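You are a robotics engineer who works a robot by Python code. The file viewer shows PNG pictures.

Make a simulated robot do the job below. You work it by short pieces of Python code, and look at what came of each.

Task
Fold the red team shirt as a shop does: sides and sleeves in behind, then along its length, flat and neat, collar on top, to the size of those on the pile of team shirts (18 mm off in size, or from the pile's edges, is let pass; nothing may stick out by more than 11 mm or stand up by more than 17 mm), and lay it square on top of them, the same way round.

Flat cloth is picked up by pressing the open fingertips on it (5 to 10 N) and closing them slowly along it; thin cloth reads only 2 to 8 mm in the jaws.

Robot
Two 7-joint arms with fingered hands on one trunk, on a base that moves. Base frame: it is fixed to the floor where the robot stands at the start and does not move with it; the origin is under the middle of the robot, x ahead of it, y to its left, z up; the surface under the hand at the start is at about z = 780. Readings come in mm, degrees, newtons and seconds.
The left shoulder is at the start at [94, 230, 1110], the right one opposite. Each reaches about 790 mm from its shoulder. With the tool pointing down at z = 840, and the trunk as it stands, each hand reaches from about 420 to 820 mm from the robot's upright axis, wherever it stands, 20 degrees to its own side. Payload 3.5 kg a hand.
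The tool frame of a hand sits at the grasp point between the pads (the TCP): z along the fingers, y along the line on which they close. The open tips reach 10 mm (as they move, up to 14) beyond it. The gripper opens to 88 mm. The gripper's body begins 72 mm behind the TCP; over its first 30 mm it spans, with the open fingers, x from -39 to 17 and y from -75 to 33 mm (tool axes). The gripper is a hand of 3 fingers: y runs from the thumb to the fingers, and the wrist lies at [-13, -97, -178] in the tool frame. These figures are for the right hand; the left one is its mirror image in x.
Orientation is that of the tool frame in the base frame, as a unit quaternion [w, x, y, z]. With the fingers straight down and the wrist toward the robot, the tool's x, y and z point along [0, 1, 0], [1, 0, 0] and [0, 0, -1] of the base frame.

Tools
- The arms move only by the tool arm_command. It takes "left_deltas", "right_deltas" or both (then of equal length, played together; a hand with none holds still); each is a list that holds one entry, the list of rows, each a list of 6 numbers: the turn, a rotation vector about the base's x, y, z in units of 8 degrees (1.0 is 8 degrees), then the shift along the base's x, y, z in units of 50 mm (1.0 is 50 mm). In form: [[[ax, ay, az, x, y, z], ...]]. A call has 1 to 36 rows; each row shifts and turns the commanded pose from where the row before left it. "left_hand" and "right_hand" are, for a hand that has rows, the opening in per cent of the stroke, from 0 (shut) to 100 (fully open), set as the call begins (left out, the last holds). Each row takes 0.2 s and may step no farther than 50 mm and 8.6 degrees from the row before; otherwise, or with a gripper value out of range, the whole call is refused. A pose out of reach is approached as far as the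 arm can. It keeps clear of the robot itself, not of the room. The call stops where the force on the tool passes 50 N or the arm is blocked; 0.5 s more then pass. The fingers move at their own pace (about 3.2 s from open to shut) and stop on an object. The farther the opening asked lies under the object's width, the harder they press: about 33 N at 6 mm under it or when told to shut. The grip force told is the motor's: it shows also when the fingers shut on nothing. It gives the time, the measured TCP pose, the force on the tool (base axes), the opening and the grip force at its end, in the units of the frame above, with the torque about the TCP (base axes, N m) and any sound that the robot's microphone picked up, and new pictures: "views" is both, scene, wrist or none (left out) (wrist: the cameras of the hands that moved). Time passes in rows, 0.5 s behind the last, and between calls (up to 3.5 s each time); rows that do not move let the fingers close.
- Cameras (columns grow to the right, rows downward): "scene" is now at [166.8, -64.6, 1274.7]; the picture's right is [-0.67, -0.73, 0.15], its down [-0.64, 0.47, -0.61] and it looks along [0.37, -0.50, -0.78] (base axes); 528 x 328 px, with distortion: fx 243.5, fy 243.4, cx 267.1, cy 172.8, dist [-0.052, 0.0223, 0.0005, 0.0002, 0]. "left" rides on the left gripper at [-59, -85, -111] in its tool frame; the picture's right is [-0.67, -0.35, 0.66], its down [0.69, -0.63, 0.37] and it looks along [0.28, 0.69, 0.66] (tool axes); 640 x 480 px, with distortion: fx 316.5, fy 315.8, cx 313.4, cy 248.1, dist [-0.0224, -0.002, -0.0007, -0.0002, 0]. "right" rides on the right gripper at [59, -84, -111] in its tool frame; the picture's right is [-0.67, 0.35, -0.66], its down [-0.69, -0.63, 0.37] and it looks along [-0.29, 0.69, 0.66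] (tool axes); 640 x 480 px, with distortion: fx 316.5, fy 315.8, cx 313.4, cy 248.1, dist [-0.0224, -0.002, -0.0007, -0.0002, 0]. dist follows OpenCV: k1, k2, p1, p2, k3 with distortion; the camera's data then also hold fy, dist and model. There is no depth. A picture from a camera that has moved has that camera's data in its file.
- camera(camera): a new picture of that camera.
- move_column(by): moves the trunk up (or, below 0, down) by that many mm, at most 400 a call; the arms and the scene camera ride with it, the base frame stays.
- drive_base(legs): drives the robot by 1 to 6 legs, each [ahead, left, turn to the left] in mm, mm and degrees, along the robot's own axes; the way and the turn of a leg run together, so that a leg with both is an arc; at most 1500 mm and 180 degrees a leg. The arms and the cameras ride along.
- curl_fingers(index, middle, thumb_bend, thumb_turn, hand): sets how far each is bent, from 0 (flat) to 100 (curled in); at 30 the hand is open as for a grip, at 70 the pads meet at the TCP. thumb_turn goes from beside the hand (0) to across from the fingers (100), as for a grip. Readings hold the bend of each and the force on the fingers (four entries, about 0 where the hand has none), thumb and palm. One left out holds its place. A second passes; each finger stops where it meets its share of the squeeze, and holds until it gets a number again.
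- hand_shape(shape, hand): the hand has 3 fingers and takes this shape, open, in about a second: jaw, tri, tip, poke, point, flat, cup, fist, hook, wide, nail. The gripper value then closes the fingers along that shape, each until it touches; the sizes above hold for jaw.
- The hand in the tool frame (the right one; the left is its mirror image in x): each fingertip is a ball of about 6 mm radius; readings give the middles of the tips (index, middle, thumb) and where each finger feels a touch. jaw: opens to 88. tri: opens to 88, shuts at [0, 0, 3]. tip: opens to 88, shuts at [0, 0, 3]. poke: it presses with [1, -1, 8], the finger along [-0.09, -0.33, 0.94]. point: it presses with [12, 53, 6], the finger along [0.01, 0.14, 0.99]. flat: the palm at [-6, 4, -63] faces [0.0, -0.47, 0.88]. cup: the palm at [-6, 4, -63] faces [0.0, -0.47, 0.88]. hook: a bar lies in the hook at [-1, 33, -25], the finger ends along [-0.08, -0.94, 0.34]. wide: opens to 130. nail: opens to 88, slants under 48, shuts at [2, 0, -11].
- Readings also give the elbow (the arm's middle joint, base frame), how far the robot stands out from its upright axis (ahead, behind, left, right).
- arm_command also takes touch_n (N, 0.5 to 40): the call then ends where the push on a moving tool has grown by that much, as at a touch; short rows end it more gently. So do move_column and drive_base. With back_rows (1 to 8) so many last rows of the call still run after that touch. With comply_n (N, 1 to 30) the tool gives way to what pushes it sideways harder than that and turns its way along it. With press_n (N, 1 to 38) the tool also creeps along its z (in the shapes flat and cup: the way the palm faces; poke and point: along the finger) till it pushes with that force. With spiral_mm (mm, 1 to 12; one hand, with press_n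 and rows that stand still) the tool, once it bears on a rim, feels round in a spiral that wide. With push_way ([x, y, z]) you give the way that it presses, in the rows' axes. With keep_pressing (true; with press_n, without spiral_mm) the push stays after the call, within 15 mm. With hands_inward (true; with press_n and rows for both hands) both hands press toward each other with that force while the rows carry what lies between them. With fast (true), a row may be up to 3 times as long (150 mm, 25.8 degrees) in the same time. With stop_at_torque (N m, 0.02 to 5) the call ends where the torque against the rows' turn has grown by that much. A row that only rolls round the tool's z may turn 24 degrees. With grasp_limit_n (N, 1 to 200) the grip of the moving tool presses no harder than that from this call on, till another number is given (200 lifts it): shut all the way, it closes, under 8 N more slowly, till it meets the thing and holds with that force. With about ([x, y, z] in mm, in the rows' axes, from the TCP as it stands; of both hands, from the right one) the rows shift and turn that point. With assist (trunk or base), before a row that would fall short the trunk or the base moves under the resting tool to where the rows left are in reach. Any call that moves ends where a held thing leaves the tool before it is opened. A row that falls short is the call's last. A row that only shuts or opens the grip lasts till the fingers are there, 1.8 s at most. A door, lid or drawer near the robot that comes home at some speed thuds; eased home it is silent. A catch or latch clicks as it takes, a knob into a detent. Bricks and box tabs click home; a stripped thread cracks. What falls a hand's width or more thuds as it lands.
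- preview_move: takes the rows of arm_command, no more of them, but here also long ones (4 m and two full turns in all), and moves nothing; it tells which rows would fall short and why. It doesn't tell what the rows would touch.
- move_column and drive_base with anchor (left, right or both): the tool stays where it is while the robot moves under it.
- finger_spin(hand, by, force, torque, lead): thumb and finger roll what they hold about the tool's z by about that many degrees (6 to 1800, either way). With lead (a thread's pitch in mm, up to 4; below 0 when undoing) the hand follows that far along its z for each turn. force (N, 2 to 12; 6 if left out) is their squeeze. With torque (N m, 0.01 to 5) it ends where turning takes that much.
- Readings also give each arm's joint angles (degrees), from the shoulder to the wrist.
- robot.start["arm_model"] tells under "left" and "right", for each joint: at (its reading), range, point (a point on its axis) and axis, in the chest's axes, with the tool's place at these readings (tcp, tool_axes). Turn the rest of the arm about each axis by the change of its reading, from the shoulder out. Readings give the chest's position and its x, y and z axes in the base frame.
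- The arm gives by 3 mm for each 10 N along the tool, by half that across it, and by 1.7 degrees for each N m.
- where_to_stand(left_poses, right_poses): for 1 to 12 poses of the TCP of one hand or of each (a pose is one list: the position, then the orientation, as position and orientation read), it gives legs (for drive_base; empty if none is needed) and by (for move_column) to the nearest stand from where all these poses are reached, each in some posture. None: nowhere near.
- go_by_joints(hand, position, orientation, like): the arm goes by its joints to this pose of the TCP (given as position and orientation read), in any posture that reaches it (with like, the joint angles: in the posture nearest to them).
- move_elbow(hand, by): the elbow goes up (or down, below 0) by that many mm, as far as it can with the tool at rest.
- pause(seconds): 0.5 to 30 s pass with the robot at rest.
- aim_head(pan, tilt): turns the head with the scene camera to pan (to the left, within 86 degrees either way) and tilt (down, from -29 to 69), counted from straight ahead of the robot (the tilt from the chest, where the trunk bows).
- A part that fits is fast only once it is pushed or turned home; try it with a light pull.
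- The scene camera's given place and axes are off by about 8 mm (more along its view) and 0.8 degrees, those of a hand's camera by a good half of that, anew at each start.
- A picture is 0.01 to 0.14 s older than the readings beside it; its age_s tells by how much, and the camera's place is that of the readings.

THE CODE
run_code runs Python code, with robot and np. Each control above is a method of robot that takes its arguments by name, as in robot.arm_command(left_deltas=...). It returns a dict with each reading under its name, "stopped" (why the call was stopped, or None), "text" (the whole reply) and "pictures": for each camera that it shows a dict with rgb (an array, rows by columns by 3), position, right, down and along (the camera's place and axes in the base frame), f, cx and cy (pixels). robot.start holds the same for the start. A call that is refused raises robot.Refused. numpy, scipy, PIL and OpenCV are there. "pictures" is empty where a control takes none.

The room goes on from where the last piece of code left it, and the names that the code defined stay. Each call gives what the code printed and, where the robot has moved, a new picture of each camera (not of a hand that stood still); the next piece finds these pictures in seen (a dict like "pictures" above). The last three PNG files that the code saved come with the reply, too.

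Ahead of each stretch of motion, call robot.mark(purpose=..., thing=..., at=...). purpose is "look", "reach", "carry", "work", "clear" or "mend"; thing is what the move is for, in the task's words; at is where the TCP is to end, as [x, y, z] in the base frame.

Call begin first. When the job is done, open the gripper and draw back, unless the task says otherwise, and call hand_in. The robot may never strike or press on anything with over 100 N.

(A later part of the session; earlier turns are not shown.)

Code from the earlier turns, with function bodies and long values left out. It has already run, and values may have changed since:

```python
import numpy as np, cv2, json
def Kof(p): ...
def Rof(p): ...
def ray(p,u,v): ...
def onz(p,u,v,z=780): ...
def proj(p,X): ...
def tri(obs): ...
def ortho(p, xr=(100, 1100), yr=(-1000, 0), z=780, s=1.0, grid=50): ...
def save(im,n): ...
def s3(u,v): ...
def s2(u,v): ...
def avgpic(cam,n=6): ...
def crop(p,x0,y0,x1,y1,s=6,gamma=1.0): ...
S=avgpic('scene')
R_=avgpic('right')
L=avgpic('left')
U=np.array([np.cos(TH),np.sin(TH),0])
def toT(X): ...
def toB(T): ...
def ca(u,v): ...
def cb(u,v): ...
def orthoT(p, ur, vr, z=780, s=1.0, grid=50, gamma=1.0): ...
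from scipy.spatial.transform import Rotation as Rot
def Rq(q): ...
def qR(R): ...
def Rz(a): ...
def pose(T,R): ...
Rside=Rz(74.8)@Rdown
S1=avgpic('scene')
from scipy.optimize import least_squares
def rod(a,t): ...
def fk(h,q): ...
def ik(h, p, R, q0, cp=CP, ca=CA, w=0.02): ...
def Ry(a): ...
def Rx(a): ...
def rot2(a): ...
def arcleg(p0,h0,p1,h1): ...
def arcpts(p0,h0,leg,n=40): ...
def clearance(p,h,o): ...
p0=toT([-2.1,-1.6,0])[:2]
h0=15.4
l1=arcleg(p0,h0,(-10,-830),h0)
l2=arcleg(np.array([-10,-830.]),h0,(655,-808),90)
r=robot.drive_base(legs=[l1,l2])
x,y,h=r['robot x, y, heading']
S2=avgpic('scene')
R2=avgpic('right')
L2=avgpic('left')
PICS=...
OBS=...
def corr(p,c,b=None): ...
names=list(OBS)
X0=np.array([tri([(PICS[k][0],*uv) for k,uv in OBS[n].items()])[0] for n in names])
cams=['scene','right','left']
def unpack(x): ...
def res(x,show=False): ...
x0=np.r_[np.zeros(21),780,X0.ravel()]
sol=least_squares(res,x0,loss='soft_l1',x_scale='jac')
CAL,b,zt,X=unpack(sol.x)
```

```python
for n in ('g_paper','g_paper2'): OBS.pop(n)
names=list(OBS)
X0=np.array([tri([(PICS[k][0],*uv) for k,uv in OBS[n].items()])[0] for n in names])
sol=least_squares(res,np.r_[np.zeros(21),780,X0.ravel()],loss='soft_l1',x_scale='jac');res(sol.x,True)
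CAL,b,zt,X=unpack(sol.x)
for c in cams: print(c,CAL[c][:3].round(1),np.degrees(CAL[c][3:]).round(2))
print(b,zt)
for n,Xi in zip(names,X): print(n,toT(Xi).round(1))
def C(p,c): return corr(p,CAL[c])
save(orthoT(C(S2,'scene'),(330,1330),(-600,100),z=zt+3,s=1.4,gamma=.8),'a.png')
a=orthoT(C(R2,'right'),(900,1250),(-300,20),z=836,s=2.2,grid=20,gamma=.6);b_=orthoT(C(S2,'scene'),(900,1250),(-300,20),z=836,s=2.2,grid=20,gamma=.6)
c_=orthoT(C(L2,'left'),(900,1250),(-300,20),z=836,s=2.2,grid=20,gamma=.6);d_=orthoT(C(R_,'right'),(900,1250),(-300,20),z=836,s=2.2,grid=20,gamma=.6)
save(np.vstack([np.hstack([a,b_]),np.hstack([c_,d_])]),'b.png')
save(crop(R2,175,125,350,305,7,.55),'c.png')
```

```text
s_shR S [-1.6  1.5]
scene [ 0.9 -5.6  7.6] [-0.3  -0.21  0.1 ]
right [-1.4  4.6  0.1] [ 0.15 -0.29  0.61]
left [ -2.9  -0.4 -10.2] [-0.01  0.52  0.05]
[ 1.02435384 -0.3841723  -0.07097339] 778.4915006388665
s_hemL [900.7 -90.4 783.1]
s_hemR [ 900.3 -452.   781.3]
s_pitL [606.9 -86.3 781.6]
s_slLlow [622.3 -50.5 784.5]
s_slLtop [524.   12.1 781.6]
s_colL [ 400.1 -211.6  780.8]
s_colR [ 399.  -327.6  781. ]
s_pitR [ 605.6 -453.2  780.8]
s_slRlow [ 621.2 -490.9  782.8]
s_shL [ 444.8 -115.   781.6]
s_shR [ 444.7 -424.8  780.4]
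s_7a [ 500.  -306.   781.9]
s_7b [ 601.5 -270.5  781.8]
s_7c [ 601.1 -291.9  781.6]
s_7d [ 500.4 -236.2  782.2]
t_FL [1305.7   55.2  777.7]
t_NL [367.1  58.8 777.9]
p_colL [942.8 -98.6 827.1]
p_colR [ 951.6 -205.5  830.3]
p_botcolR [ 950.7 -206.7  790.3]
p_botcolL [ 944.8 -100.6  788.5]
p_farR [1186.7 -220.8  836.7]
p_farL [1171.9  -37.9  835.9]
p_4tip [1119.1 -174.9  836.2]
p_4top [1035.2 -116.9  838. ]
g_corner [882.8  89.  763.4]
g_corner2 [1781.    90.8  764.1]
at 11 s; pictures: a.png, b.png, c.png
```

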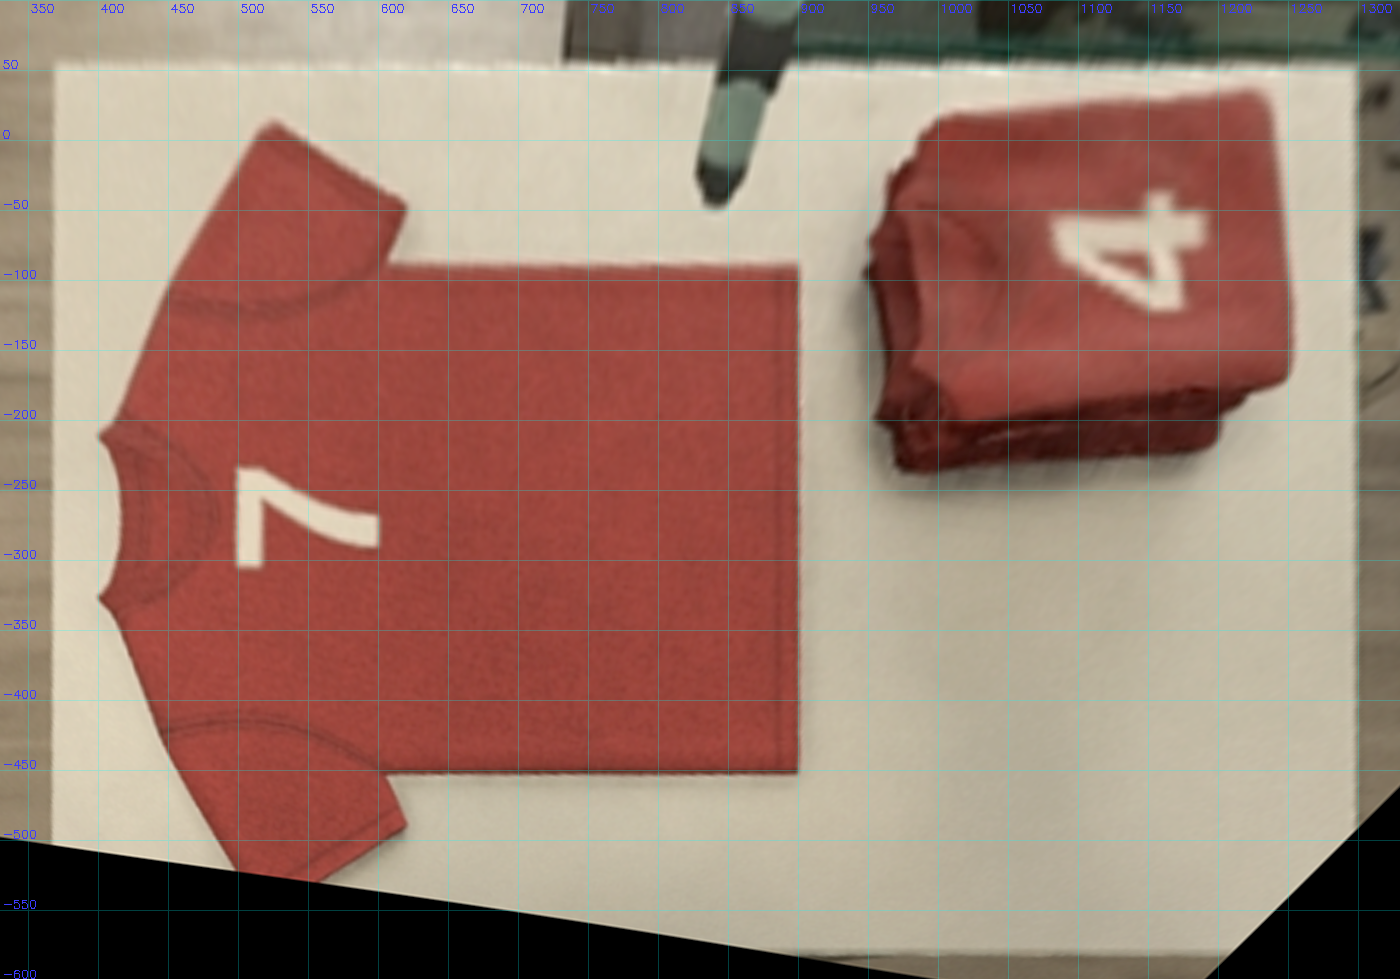

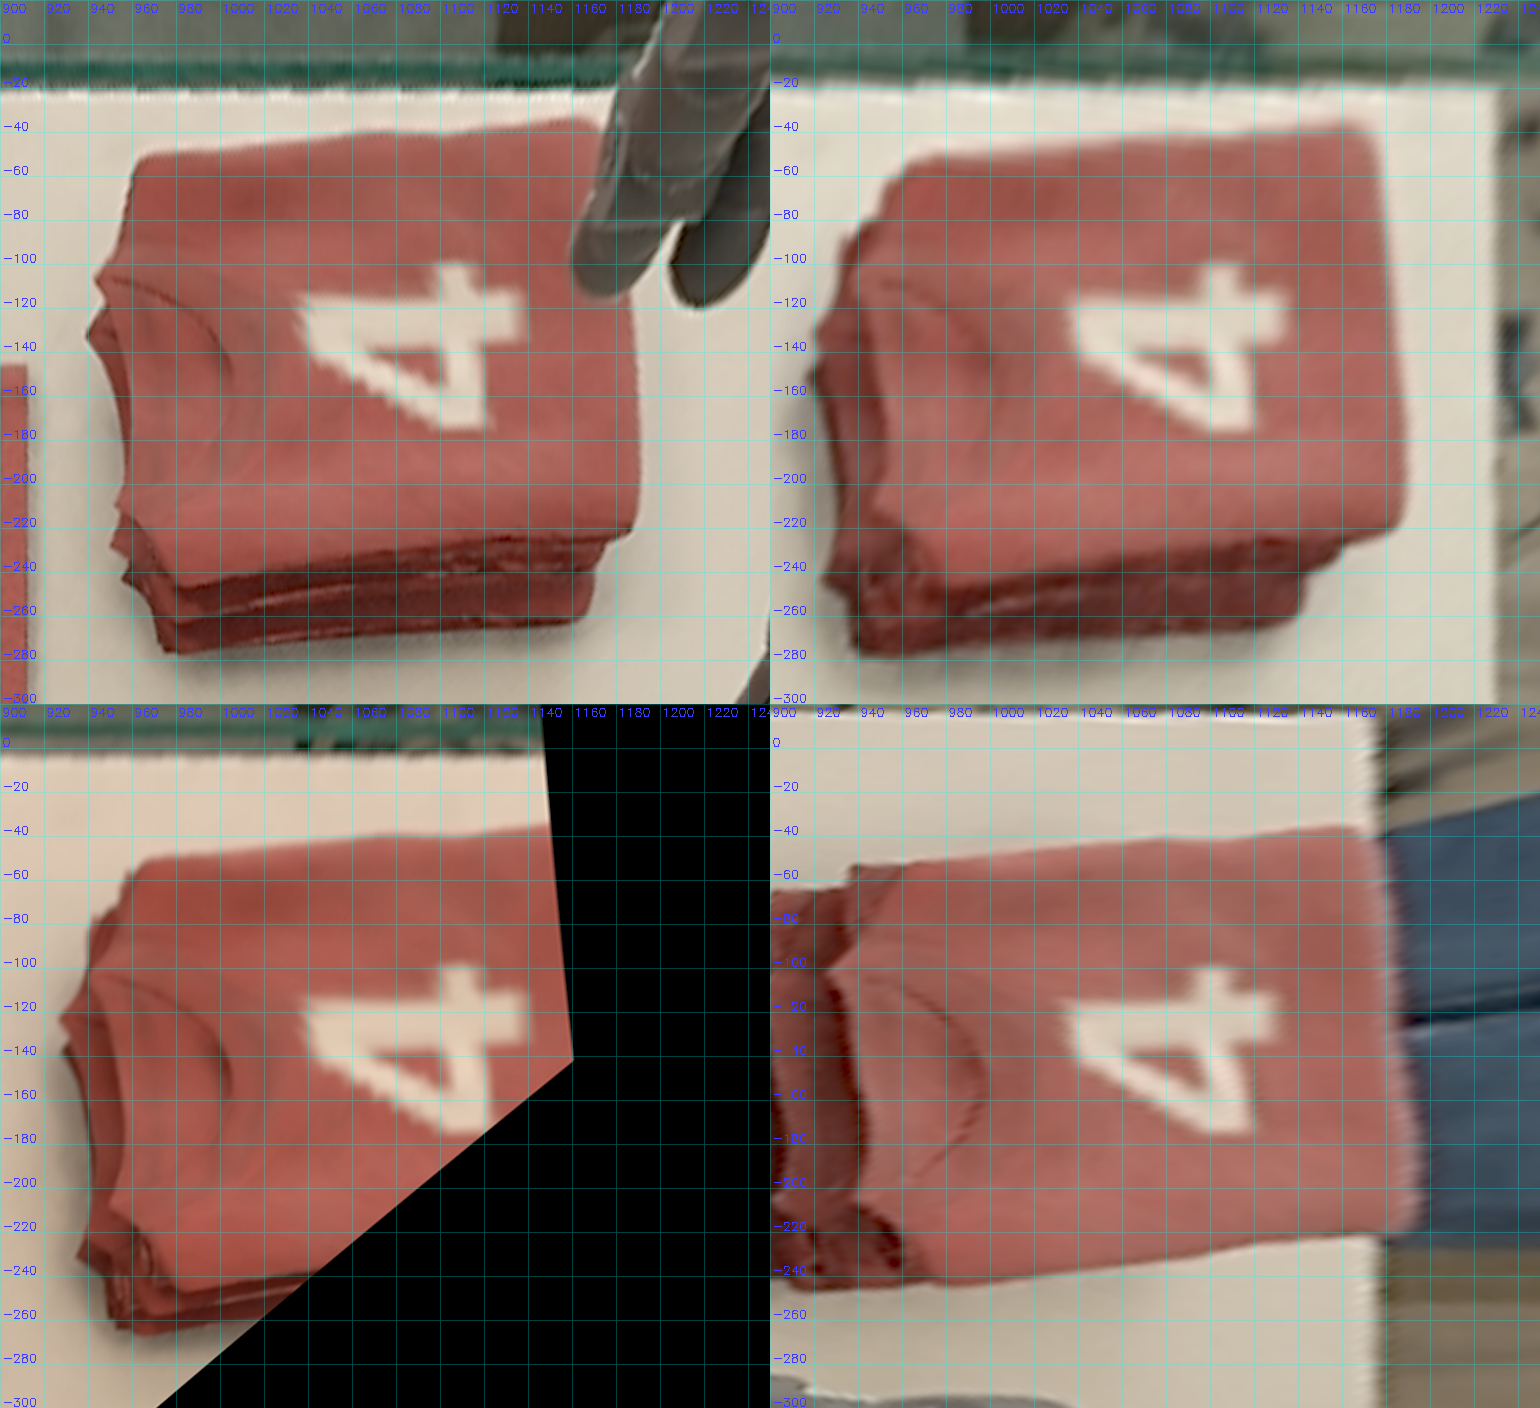

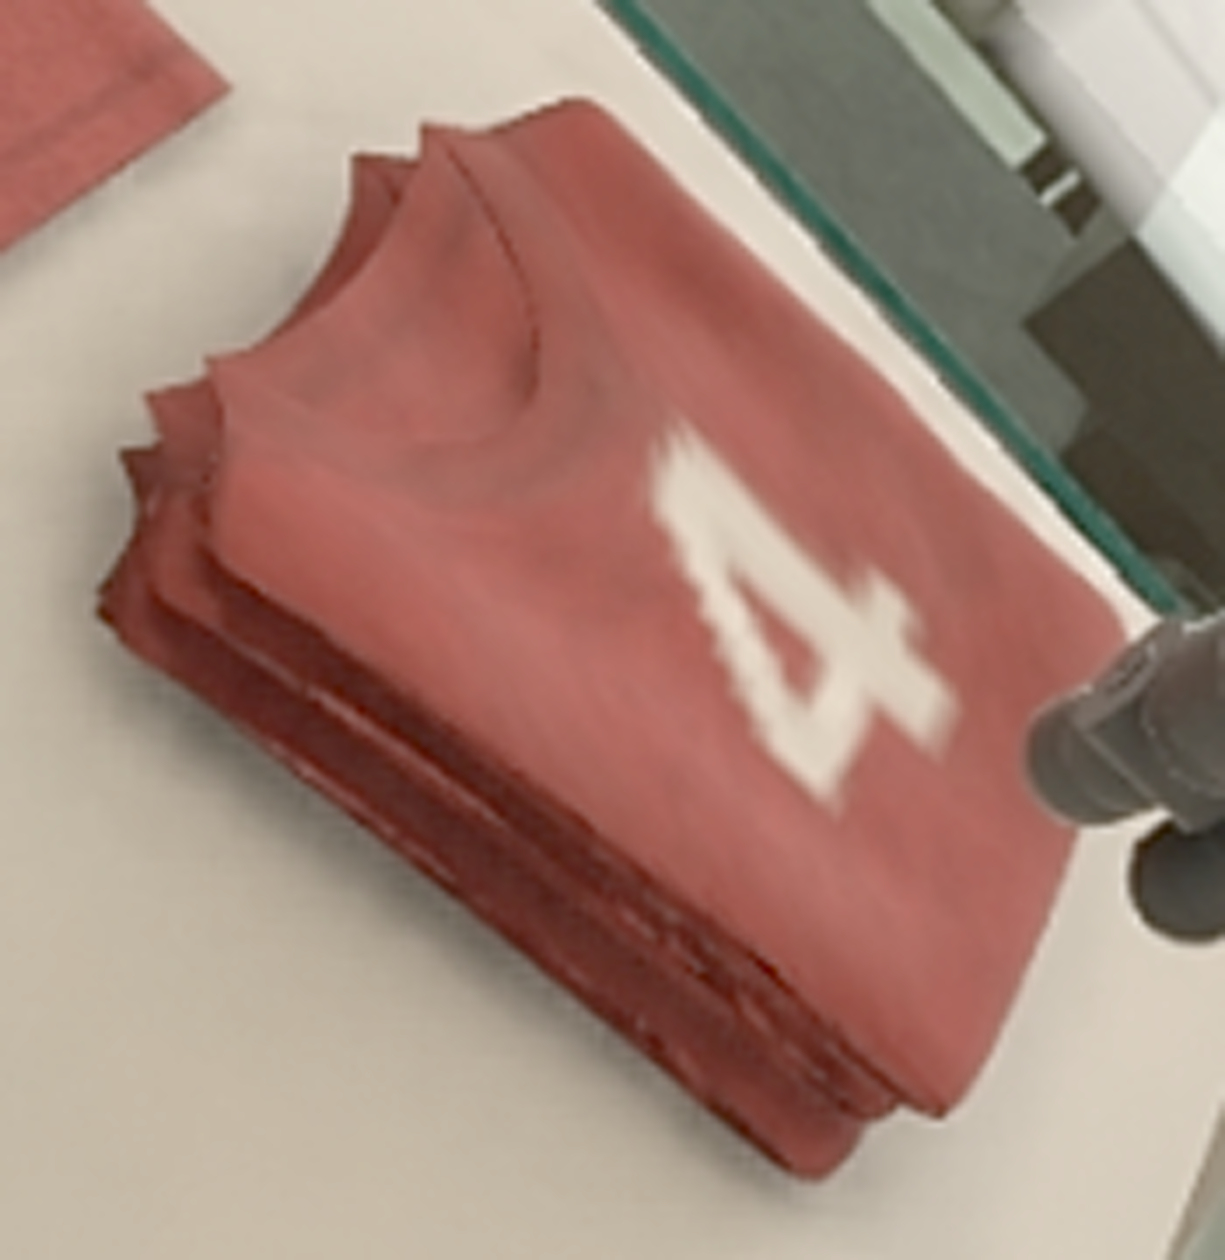

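```python
from scipy.spatial.transform import Slerp
from scipy.interpolate import PchipInterpolator
ST={'r':r}
def cur(h): q=ST['r']; return np.array(q[h+'_position'],float),Rq(q[h+'_orientation'])
def curT(h): return toT(cur(h)[0])
def RT(axis,a): return Rot.from_rotvec(np.array(axis)*np.radians(a)).as_matrix()
def sample(p0,R0,wps,n,ease=True,knots=None):
    # wps: list of (T position, R); smooth curve through them
    Ps=np.array([p0]+[toB(w[0]) for w in wps]);Rs=Rot.from_matrix([R0]+[w[1] for w in wps])
    if knots is None:
        d=np.linalg.norm(np.diff(Ps,axis=0),axis=1)+np.array([np.degrees((Rs[i+1]*Rs[i].inv()).magnitude())*2 for i in range(len(wps))])+1e-6
        knots=np.r_[0,np.cumsum(d)]/d.sum()
    t=np.linspace(0,1,n+1)
    if ease:
        w=np.minimum(1,np.minimum((np.arange(n)+.7)/min(3.,n/3+.01),(n-np.arange(n)-.3)/min(3.,n/3+.01)));t=np.r_[0,np.cumsum(w)]/w.sum()
    t=np.clip(t,0,1);knots=np.array(knots,float);knots[-1]=1
    PT=PchipInterpolator(knots,np.array([toT(p) for p in Ps]))(t)
    return np.array([toB(p) for p in PT]),Slerp(knots,Rs)(t)
def torows(P,Rs):
    return [[float(x) for x in np.r_[np.degrees((Rs[i+1]*Rs[i].inv()).as_rotvec())/8,(P[i+1]-P[i])/50]] for i in range(len(P)-1)]
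def rows(h,wps,n,start=None,**k):
    p0,R0=cur(h) if start is None else (toB(start[0]),start[1])
    return torows(*sample(p0,R0,wps,n,**k))
def brief(q):
    print('t',q['time'],'stopped',q['stopped'],{k:q[k] for k in q if k not in KEYS0})
    for h in('left','right'):
        R=Rq(q[h+'_orientation'])
        print(h,'T',toT(q[h+'_position']).round(1),'zT',toT(R[:,2]).round(2),'yT',toT(R[:,1]).round(2),'F_T',toT(q[h+'_contact_force']).round(1),'w',q[h+'_width'],'g',q[h+'_grasp_force'],'ff',q[h+'_finger forces'],'q',np.round(q[h+'_joint angles']))
KEYS0=set(robot.start.keys())
def arm(**k):
    for h in('left','right'):
        if h+'_deltas' in k: k[h+'_deltas']=[k[h+'_deltas']]
    q=robot.arm_command(**k);ST['r']=q;brief(q);return q
def prev(l=None,r_=None):
    k={}
    if l is not None:k['left_deltas']=[l]
    if r_ is not None:k['right_deltas']=[r_]
    print(robot.preview_move(**k)['text'])
def mark(purpose,thing,T): robot.mark(purpose=purpose,thing=thing,at=[float(x) for x in toB(T)])
def chain(h,wps,start=None):
    p0,R0=cur(h) if start is None else start
    return torows(np.array([p0]+[toB(w[0]) for w in wps]),Rot.from_matrix([R0]+[w[1] for w in wps]))
ZT=779
Rtilt=lambda a: RT(U,-a)@Rside    # a>0: fingers point back toward the robot (-v)
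print(toT(Rtilt(30)[:,2]))
def plan(u): return [((u,-172,815),Rside),((u,-172,788),Rside),((u,-270,890),Rside),((u,-375,975),Rside),((u,-260,880),Rtilt(15)),((u,-160,800),Rtilt(30)),((u,-140,835),Rtilt(30))]
prev(chain('left',plan(448)),chain('right',plan(878)))
```

```text
[ 2.71480135e-17 -5.00000000e-01 -8.66025404e-01]
every row is in reach
left fingertips at the last pose, as now bent (base frame): [[411.0, -214.0, 809.0], [398.0, -210.0, 808.0], [384.0, -295.0, 860.0]]
right fingertips at the last pose, as now bent (base frame): [[817.0, -324.0, 810.0], [830.0, -327.0, 808.0], [799.0, -407.0, 860.0]]
at 11 s; pictures: scene
```

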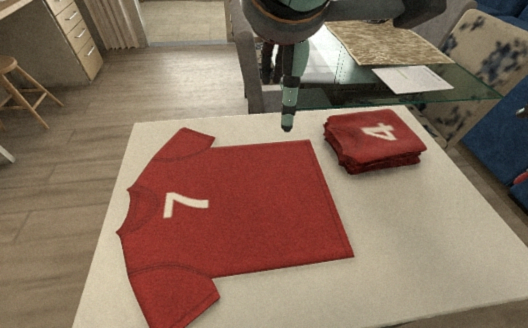

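```python
mark("reach","red team shirt",(448,-172,808))
q=arm(left_deltas=rows('left',[((490,-195,890),Rside),((448,-172,808),Rside)],14),right_deltas=rows('right',[((895,-205,900),Rside),((878,-172,808),Rside)],14),left_hand=52,right_hand=52)
print(q['left_fingertips'],q['right_fingertips'])
Sa=avgpic('scene',3);Ra=avgpic('right',3);La=avgpic('left',3)
a=orthoT(C(La,'left'),(360,660),(-320,30),z=782,s=2,grid=20,gamma=.7);b_=orthoT(C(Ra,'right'),(700,1000),(-320,30),z=782,s=2,grid=20,gamma=.7)
save(np.hstack([a,b_]),'a.png')
```

```text
t 14.6 stopped None {"left joints allow a turn about the tool's z of": [30.0, -110.0], "right joints allow a turn about the tool's z of": [90.0, -90.0]}
left T [ 448.6 -171.8  808.9] zT [ 0.   -0.01 -1.  ] yT [ 0.    1.   -0.01] F_T [ 0.2 -0.6 -0.1] w 45.1 g 0.1 ff [0.1, 0.0, 0.1, 0.0, 0.0, 0.0] q [ 87.  61. -86.  92.  69. -60.  85.]
right T [ 877.5 -172.   809.1] zT [-0. -0. -1.] yT [ 0.  1. -0.] F_T [-0.1 -1.6  1.3] w 46.2 g 0.1 ff [0.0, 0.0, 0.1, 0.1, 0.0, 0.1] q [ 73.  56. -64.  89.  68. -70.  76.]
[[-5.0, 28.9, 3.3], [8.8, 28.1, 3.0], [0.3, -29.6, 3.0]] [[5.5, 28.7, 3.8], [-8.7, 29.3, 3.0], [0.7, -30.4, 3.3]]
at 15 s; pictures: scene, right, left, a.png
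```

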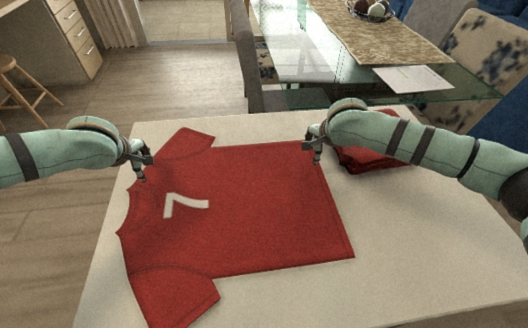

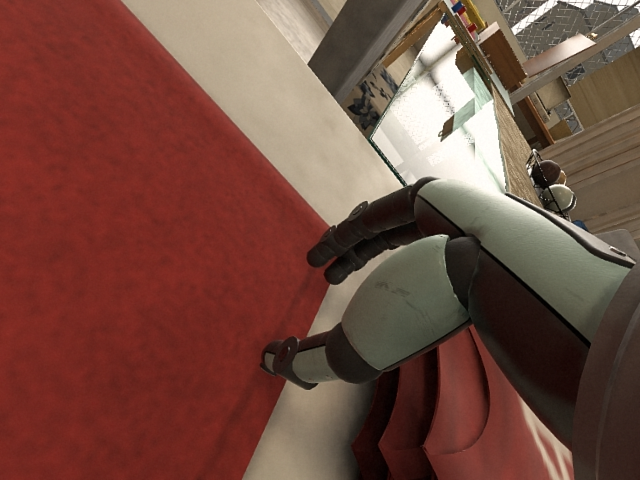

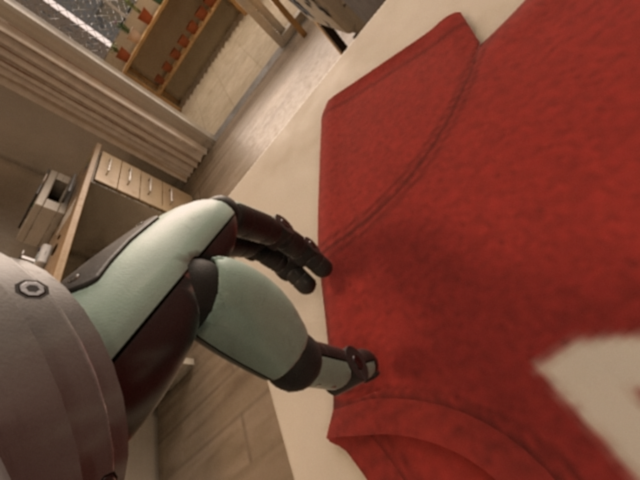

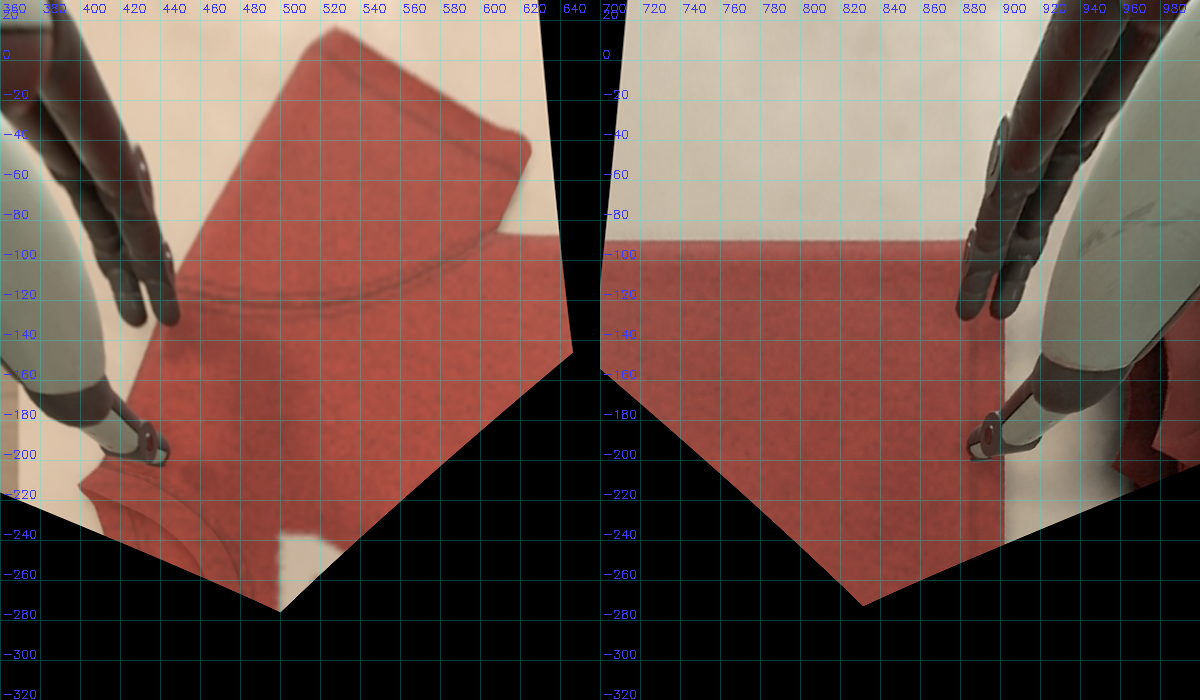

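```python
def dz(mm): return [0,0,0,0,0,mm/50]
ZR=[0,0,0,0,0,0]
mark("reach","red team shirt",(448,-172,789))
rr=[dz(-7),dz(-5),dz(-2),ZR,ZR]
q=arm(left_deltas=rr,right_deltas=rr,press_n=7)
print(q['text'])
```

```text
t 16.0 stopped None {'left_mean force': [0.23, -0.39, 3.44], 'right_mean force': [-1.34, -1.62, 2.14], "left joints allow a turn about the tool's z of": [30.0, -110.0], "right joints allow a turn about the tool's z of": [90.0, -90.0]}
left T [ 448.3 -171.4  791.1] zT [ 0. -0. -1.] yT [ 0.  1. -0.] F_T [-0.4 -0.   5.7] w 45.4 g 0.0 ff [0.0, 0.1, 0.0, 0.0, 0.0, 0.0] q [ 85.  59. -86.  90.  66. -58.  86.]
right T [ 878.3 -171.8  793.6] zT [-0. -0. -1.] yT [ 0.  1. -0.] F_T [-1.4 -2.2  2.5] w 46.2 g 0.1 ff [0.1, 0.1, 0.1, 0.0, 0.1, 0.0] q [ 72.  55. -64.  88.  66. -68.  75.]
time: 16.0
left_position: [387.7, -283.0, 791.1]
left_orientation: [0.001, 0.134, 0.991, -0.001]
left_contact_force: [-0.4, 0.1, 5.7]
left_mean force: [0.23, -0.39, 3.44]
left_torque: [0.02, 0.1, 0.11]
left_width: 45.4
left_grasp_force: 0.0
left_shape: jaw
left_bend: [49.0, 49.0, 49.0, 100.0]
left_finger forces: [0.0, 0.1, 0.0, 0.0, 0.0, 0.0]
left_fingertips: [[-5.0, 28.9, 3.3], [9.1, 28.9, 2.1], [0.3, -29.6, 3.0]]
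left_joint angles: [84.6, 59.3, -86.1, 90.2, 66.5, -58.4, 85.5]
left_elbow: [117.0, -512.0, 1074.0]
right_position: [802.5, -396.1, 793.6]
right_orientation: [-0.002, 0.133, 0.991, -0.002]
right_contact_force: [-1.9, -1.8, 2.5]
right_mean force: [-1.34, -1.62, 2.14]
right_torque: [0.03, -0.23, -0.09]
right_width: 46.2
right_grasp_force: 0.1
right_shape: jaw
right_bend: [49.0, 49.0, 49.0, 100.0]
right_finger forces: [0.1, 0.1, 0.1, 0.0, 0.1, 0.0]
right_fingertips: [[5.5, 28.7, 3.8], [-8.7, 29.3, 3.0], [0.7, -30.4, 3.3]]
right_joint angles: [71.5, 55.0, -64.3, 87.7, 66.0, -68.4, 75.4]
right_elbow: [908.0, -753.0, 1020.0]
left joints allow a turn about the tool's z of: [30.0, -110.0]
right joints allow a turn about the tool's z of: [90.0, -90.0]
trunk travel left (down, up): [-169.0, 286.0]
robot x, y, heading: [417.7, -955.0, 73.8]
stands out: [700.0, 240.0, 490.0, 480.0]
chest position: [429.9, -917.6, 1087.8]
chest axes: [[0.2734, 0.937, -0.2176], [-0.9599, 0.2802, 0.0003], [0.0612, 0.2088, 0.976]]
head pan, tilt: [-8.0, 38.1]
at 16 s; pictures: scene, right, left
```

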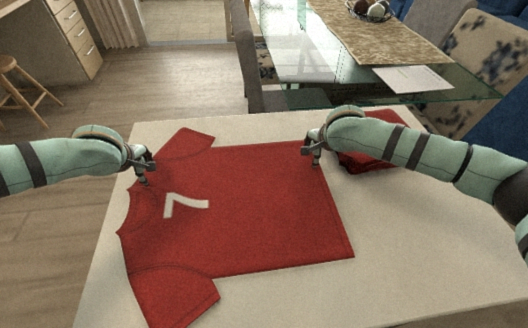

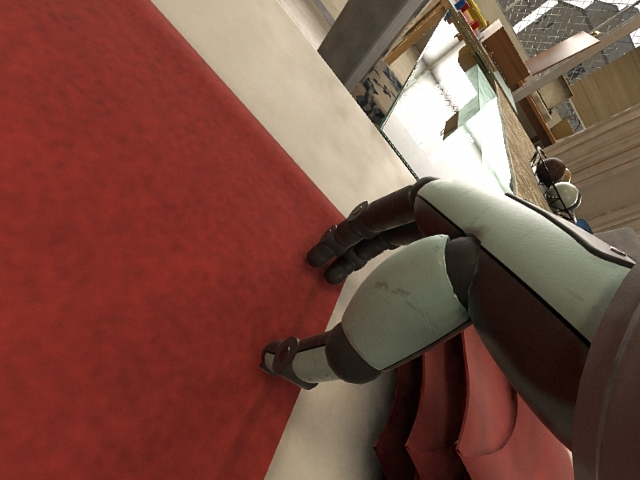

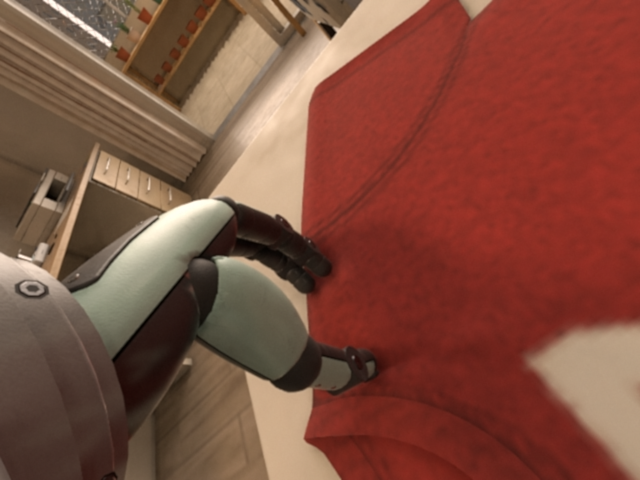

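```python
q=arm(left_deltas=[ZR]*5,right_deltas=[ZR]*5,press_n=7.5)
if min(q['left_contact_force'][2],q['right_contact_force'][2])>5:
    q=arm(left_deltas=[ZR]*10,right_deltas=[ZR]*10,press_n=7.5,left_hand=0,right_hand=0)
    print(q['left_fingertips'],q['right_fingertips'])
```

```text
t 17.2 stopped None {'left_mean force': [-0.65, -0.71, 7.13], 'right_mean force': [-1.89, -1.88, 3.45], "left joints allow a turn about the tool's z of": [30.0, -110.0], "right joints allow a turn about the tool's z of": [90.0, -90.0]}
left T [ 448.4 -171.5  791. ] zT [ 0. -0. -1.] yT [ 0.  1. -0.] F_T [-0.4 -0.6  7. ] w 46.2 g 0.0 ff [0.0, 0.0, 0.0, 0.0, 0.0, 0.0] q [ 85.  59. -86.  90.  67. -58.  85.]
right T [ 878.3 -171.7  790.5] zT [-0. -0. -1.] yT [ 0.  1. -0.] F_T [-0.4 -2.6  5.3] w 45.9 g 0.1 ff [0.0, 0.0, 0.1, 0.1, 0.0, 0.1] q [ 71.  55. -64.  87.  65. -68.  75.]
t 21.9 stopped None {'left_mean force': [2.08, -1.36, 7.44], 'right_mean force': [-1.24, -1.85, 7.54], "left joints allow a turn about the tool's z of": [30.0, -110.0], "right joints allow a turn about the tool's z of": [90.0, -90.0]}
left T [ 449.1 -172.   791.7] zT [ 0. -0. -1.] yT [ 0.01  1.   -0.  ] F_T [ 2.3 -0.8  7.4] w 0.0 g 33.1 ff [0.1, 0.1, 0.0, 0.1, 0.0, 0.0] q [ 85.  59. -86.  90.  67. -58.  85.]
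right T [ 877.8 -172.   791.2] zT [-0.01 -0.   -1.  ] yT [ 0.  1. -0.] F_T [-0.5 -2.1  7.7] w 0.0 g 33.4 ff [0.1, 0.1, 0.1, 0.0, 0.0, 0.1] q [ 71.  55. -64.  87.  66. -68.  75.]
[[-5.4, 1.2, 3.0], [9.7, 2.0, 4.2], [0.3, -11.0, 2.4]] [[5.0, 1.0, 2.6], [-10.2, 1.4, 3.0], [-0.2, -11.9, 3.2]]
at 22 s; pictures: scene, right, left
```

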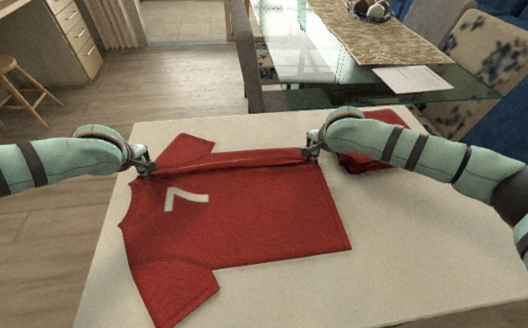

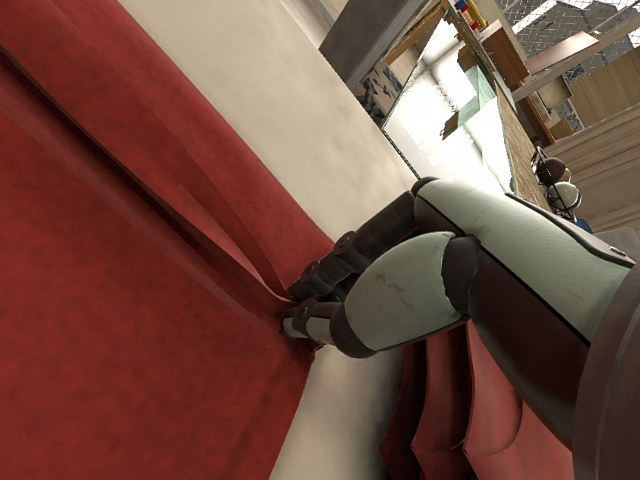

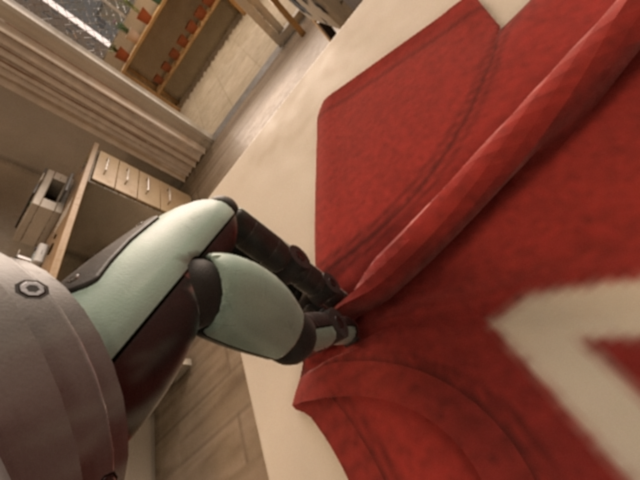

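```python
def snap(cs=('scene','right','left'),n=3):
    return {c:C(avgpic(c,n),c) for c in cs}
Pn=snap()
im0=np.hstack([crop(Pn['left'],270,230,430,390,4,.6),crop(Pn['right'],210,230,370,390,4,.6)])
mark("work","red team shirt",(448,-375,975))
UL,UR=448,879
q=arm(left_deltas=rows('left',[((UL,-178,812),Rside),((UL,-205,850),Rside)],6),right_deltas=rows('right',[((UR,-178,812),Rside),((UR,-205,850),Rside)],6))
Pn=snap()
save(np.vstack([im0,np.hstack([crop(Pn['left'],270,230,430,390,4,.6),crop(Pn['right'],210,230,370,390,4,.6)])]),'a.png')
save(crop(Pn['scene'],80,80,400,328,4,.7),'b.png')
```

```text
t 23.6 stopped None {"left joints allow a turn about the tool's z of": [140.0, -100.0], "right joints allow a turn about the tool's z of": [70.0, -130.0]}
left T [ 447.1 -204.4  846.5] zT [-0.    0.01 -1.  ] yT [-0.    1.    0.01] F_T [ 0.9  1.1 -0.2] w 0.0 g 32.2 ff [0.0, 0.0, 0.0, 0.1, 0.1, 0.1] q [ 89.  67. -84. 104.  71. -67.  91.]
right T [ 879.5 -204.1  847.3] zT [ 0. -0. -1.] yT [ 0.  1. -0.] F_T [-0.1 -1.7 -0.1] w 0.0 g 32.5 ff [0.0, 0.0, 0.1, 0.0, 0.0, 0.0] q [ 74.  62. -62. 100.  72. -77.  82.]
at 25 s; pictures: scene, right, left, a.png, b.png
```

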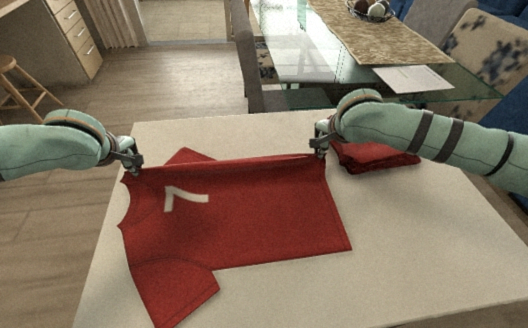

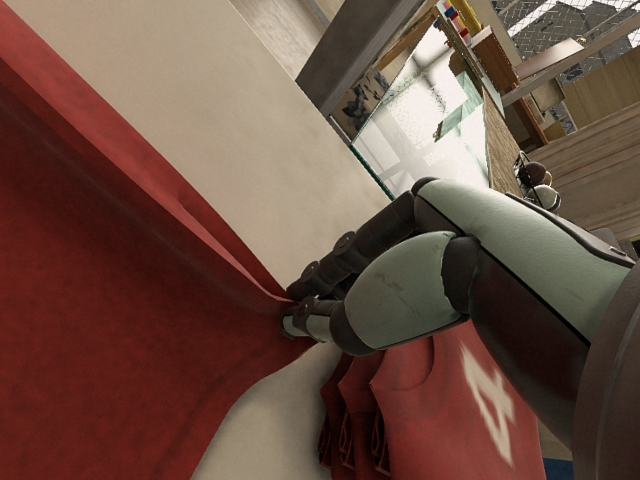

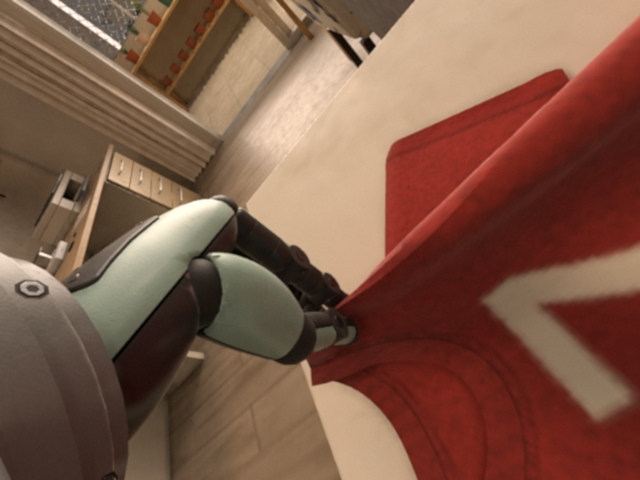

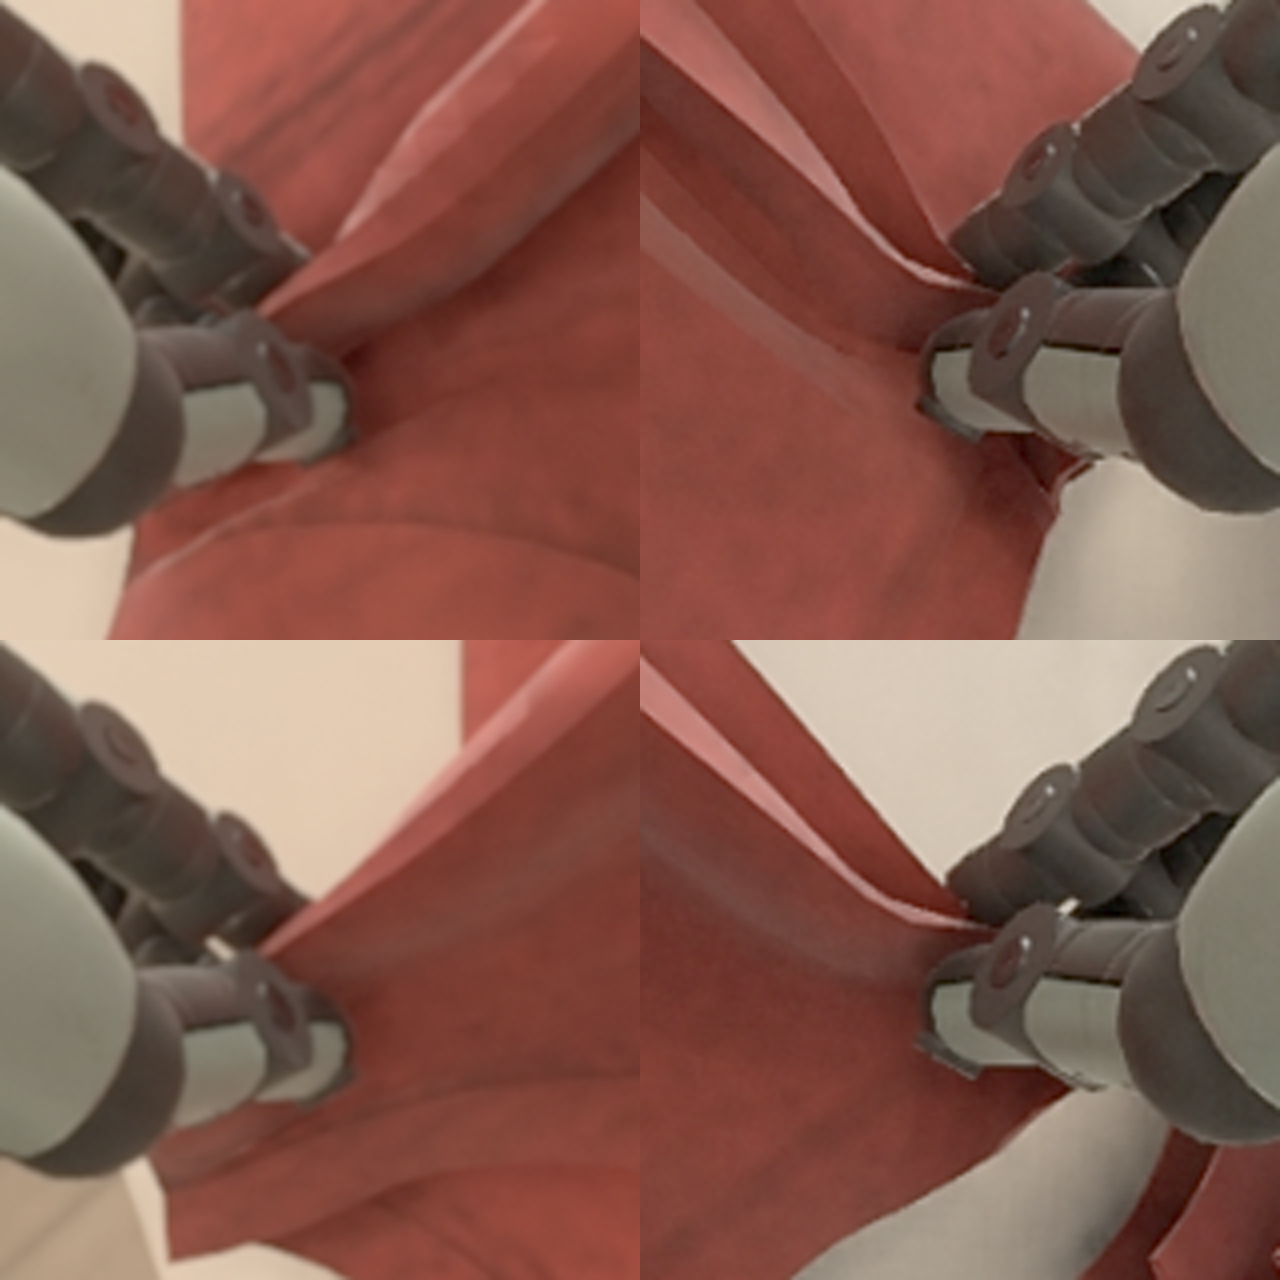

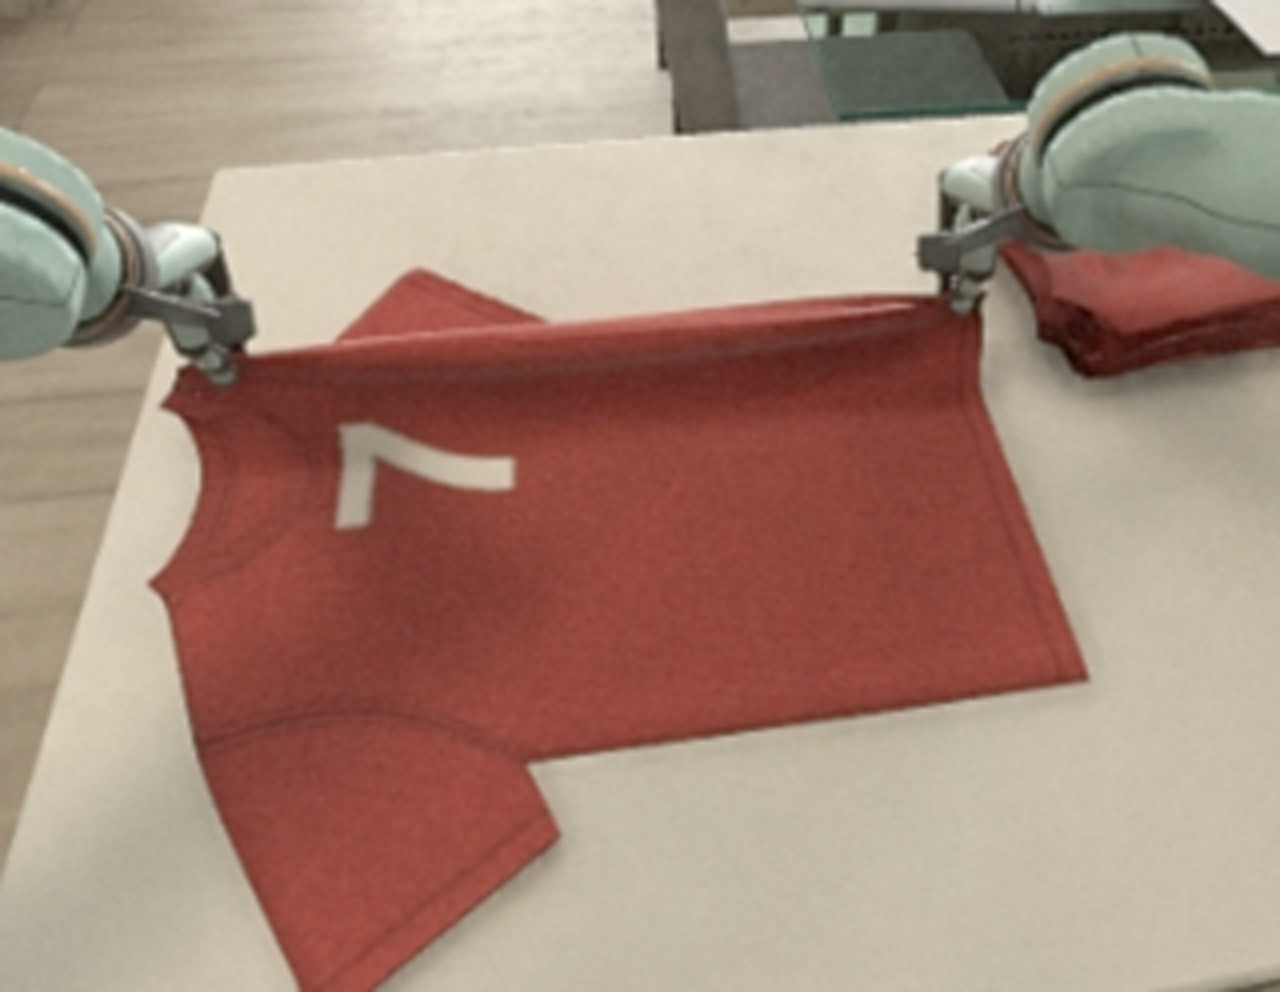

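```python
UL,UR=447,880
q=arm(left_deltas=rows('left',[((UL,-370,978),Rside)],12),right_deltas=rows('right',[((UR,-370,978),Rside)],12))
Pn=snap()
save(crop(Pn['scene'],40,60,440,328,3,.7),'b.png')
save(np.hstack([crop(Pn['left'],0,0,640,480,1.3,.6),crop(Pn['right'],0,0,640,480,1.3,.6)]),'a.png')
```

```text
t 28.5 stopped None {"left joints allow a turn about the tool's z of": [120.0, -80.0], "right joints allow a turn about the tool's z of": [40.0, -120.0]}
left T [ 447.3 -369.8  978. ] zT [ 0.  0. -1.] yT [-0.  1.  0.] F_T [ 1.1 -0.1 -1.3] w 0.0 g 33.0 ff [0.0, 0.0, 0.1, 0.0, 0.0, 0.1] q [106.  90. -80. 142.  95. -88. 108.]
right T [ 880.1 -370.7  977.5] zT [ 0.  0. -1.] yT [-0.  1.  0.] F_T [-0.8 -3.3  0.2] w 0.0 g 32.9 ff [0.0, 0.0, 0.0, 0.1, 0.0, 0.0] q [ 84.  88. -55. 140.  98. -95. 104.]
at 29 s; pictures: scene, right, left, b.png, a.png
```

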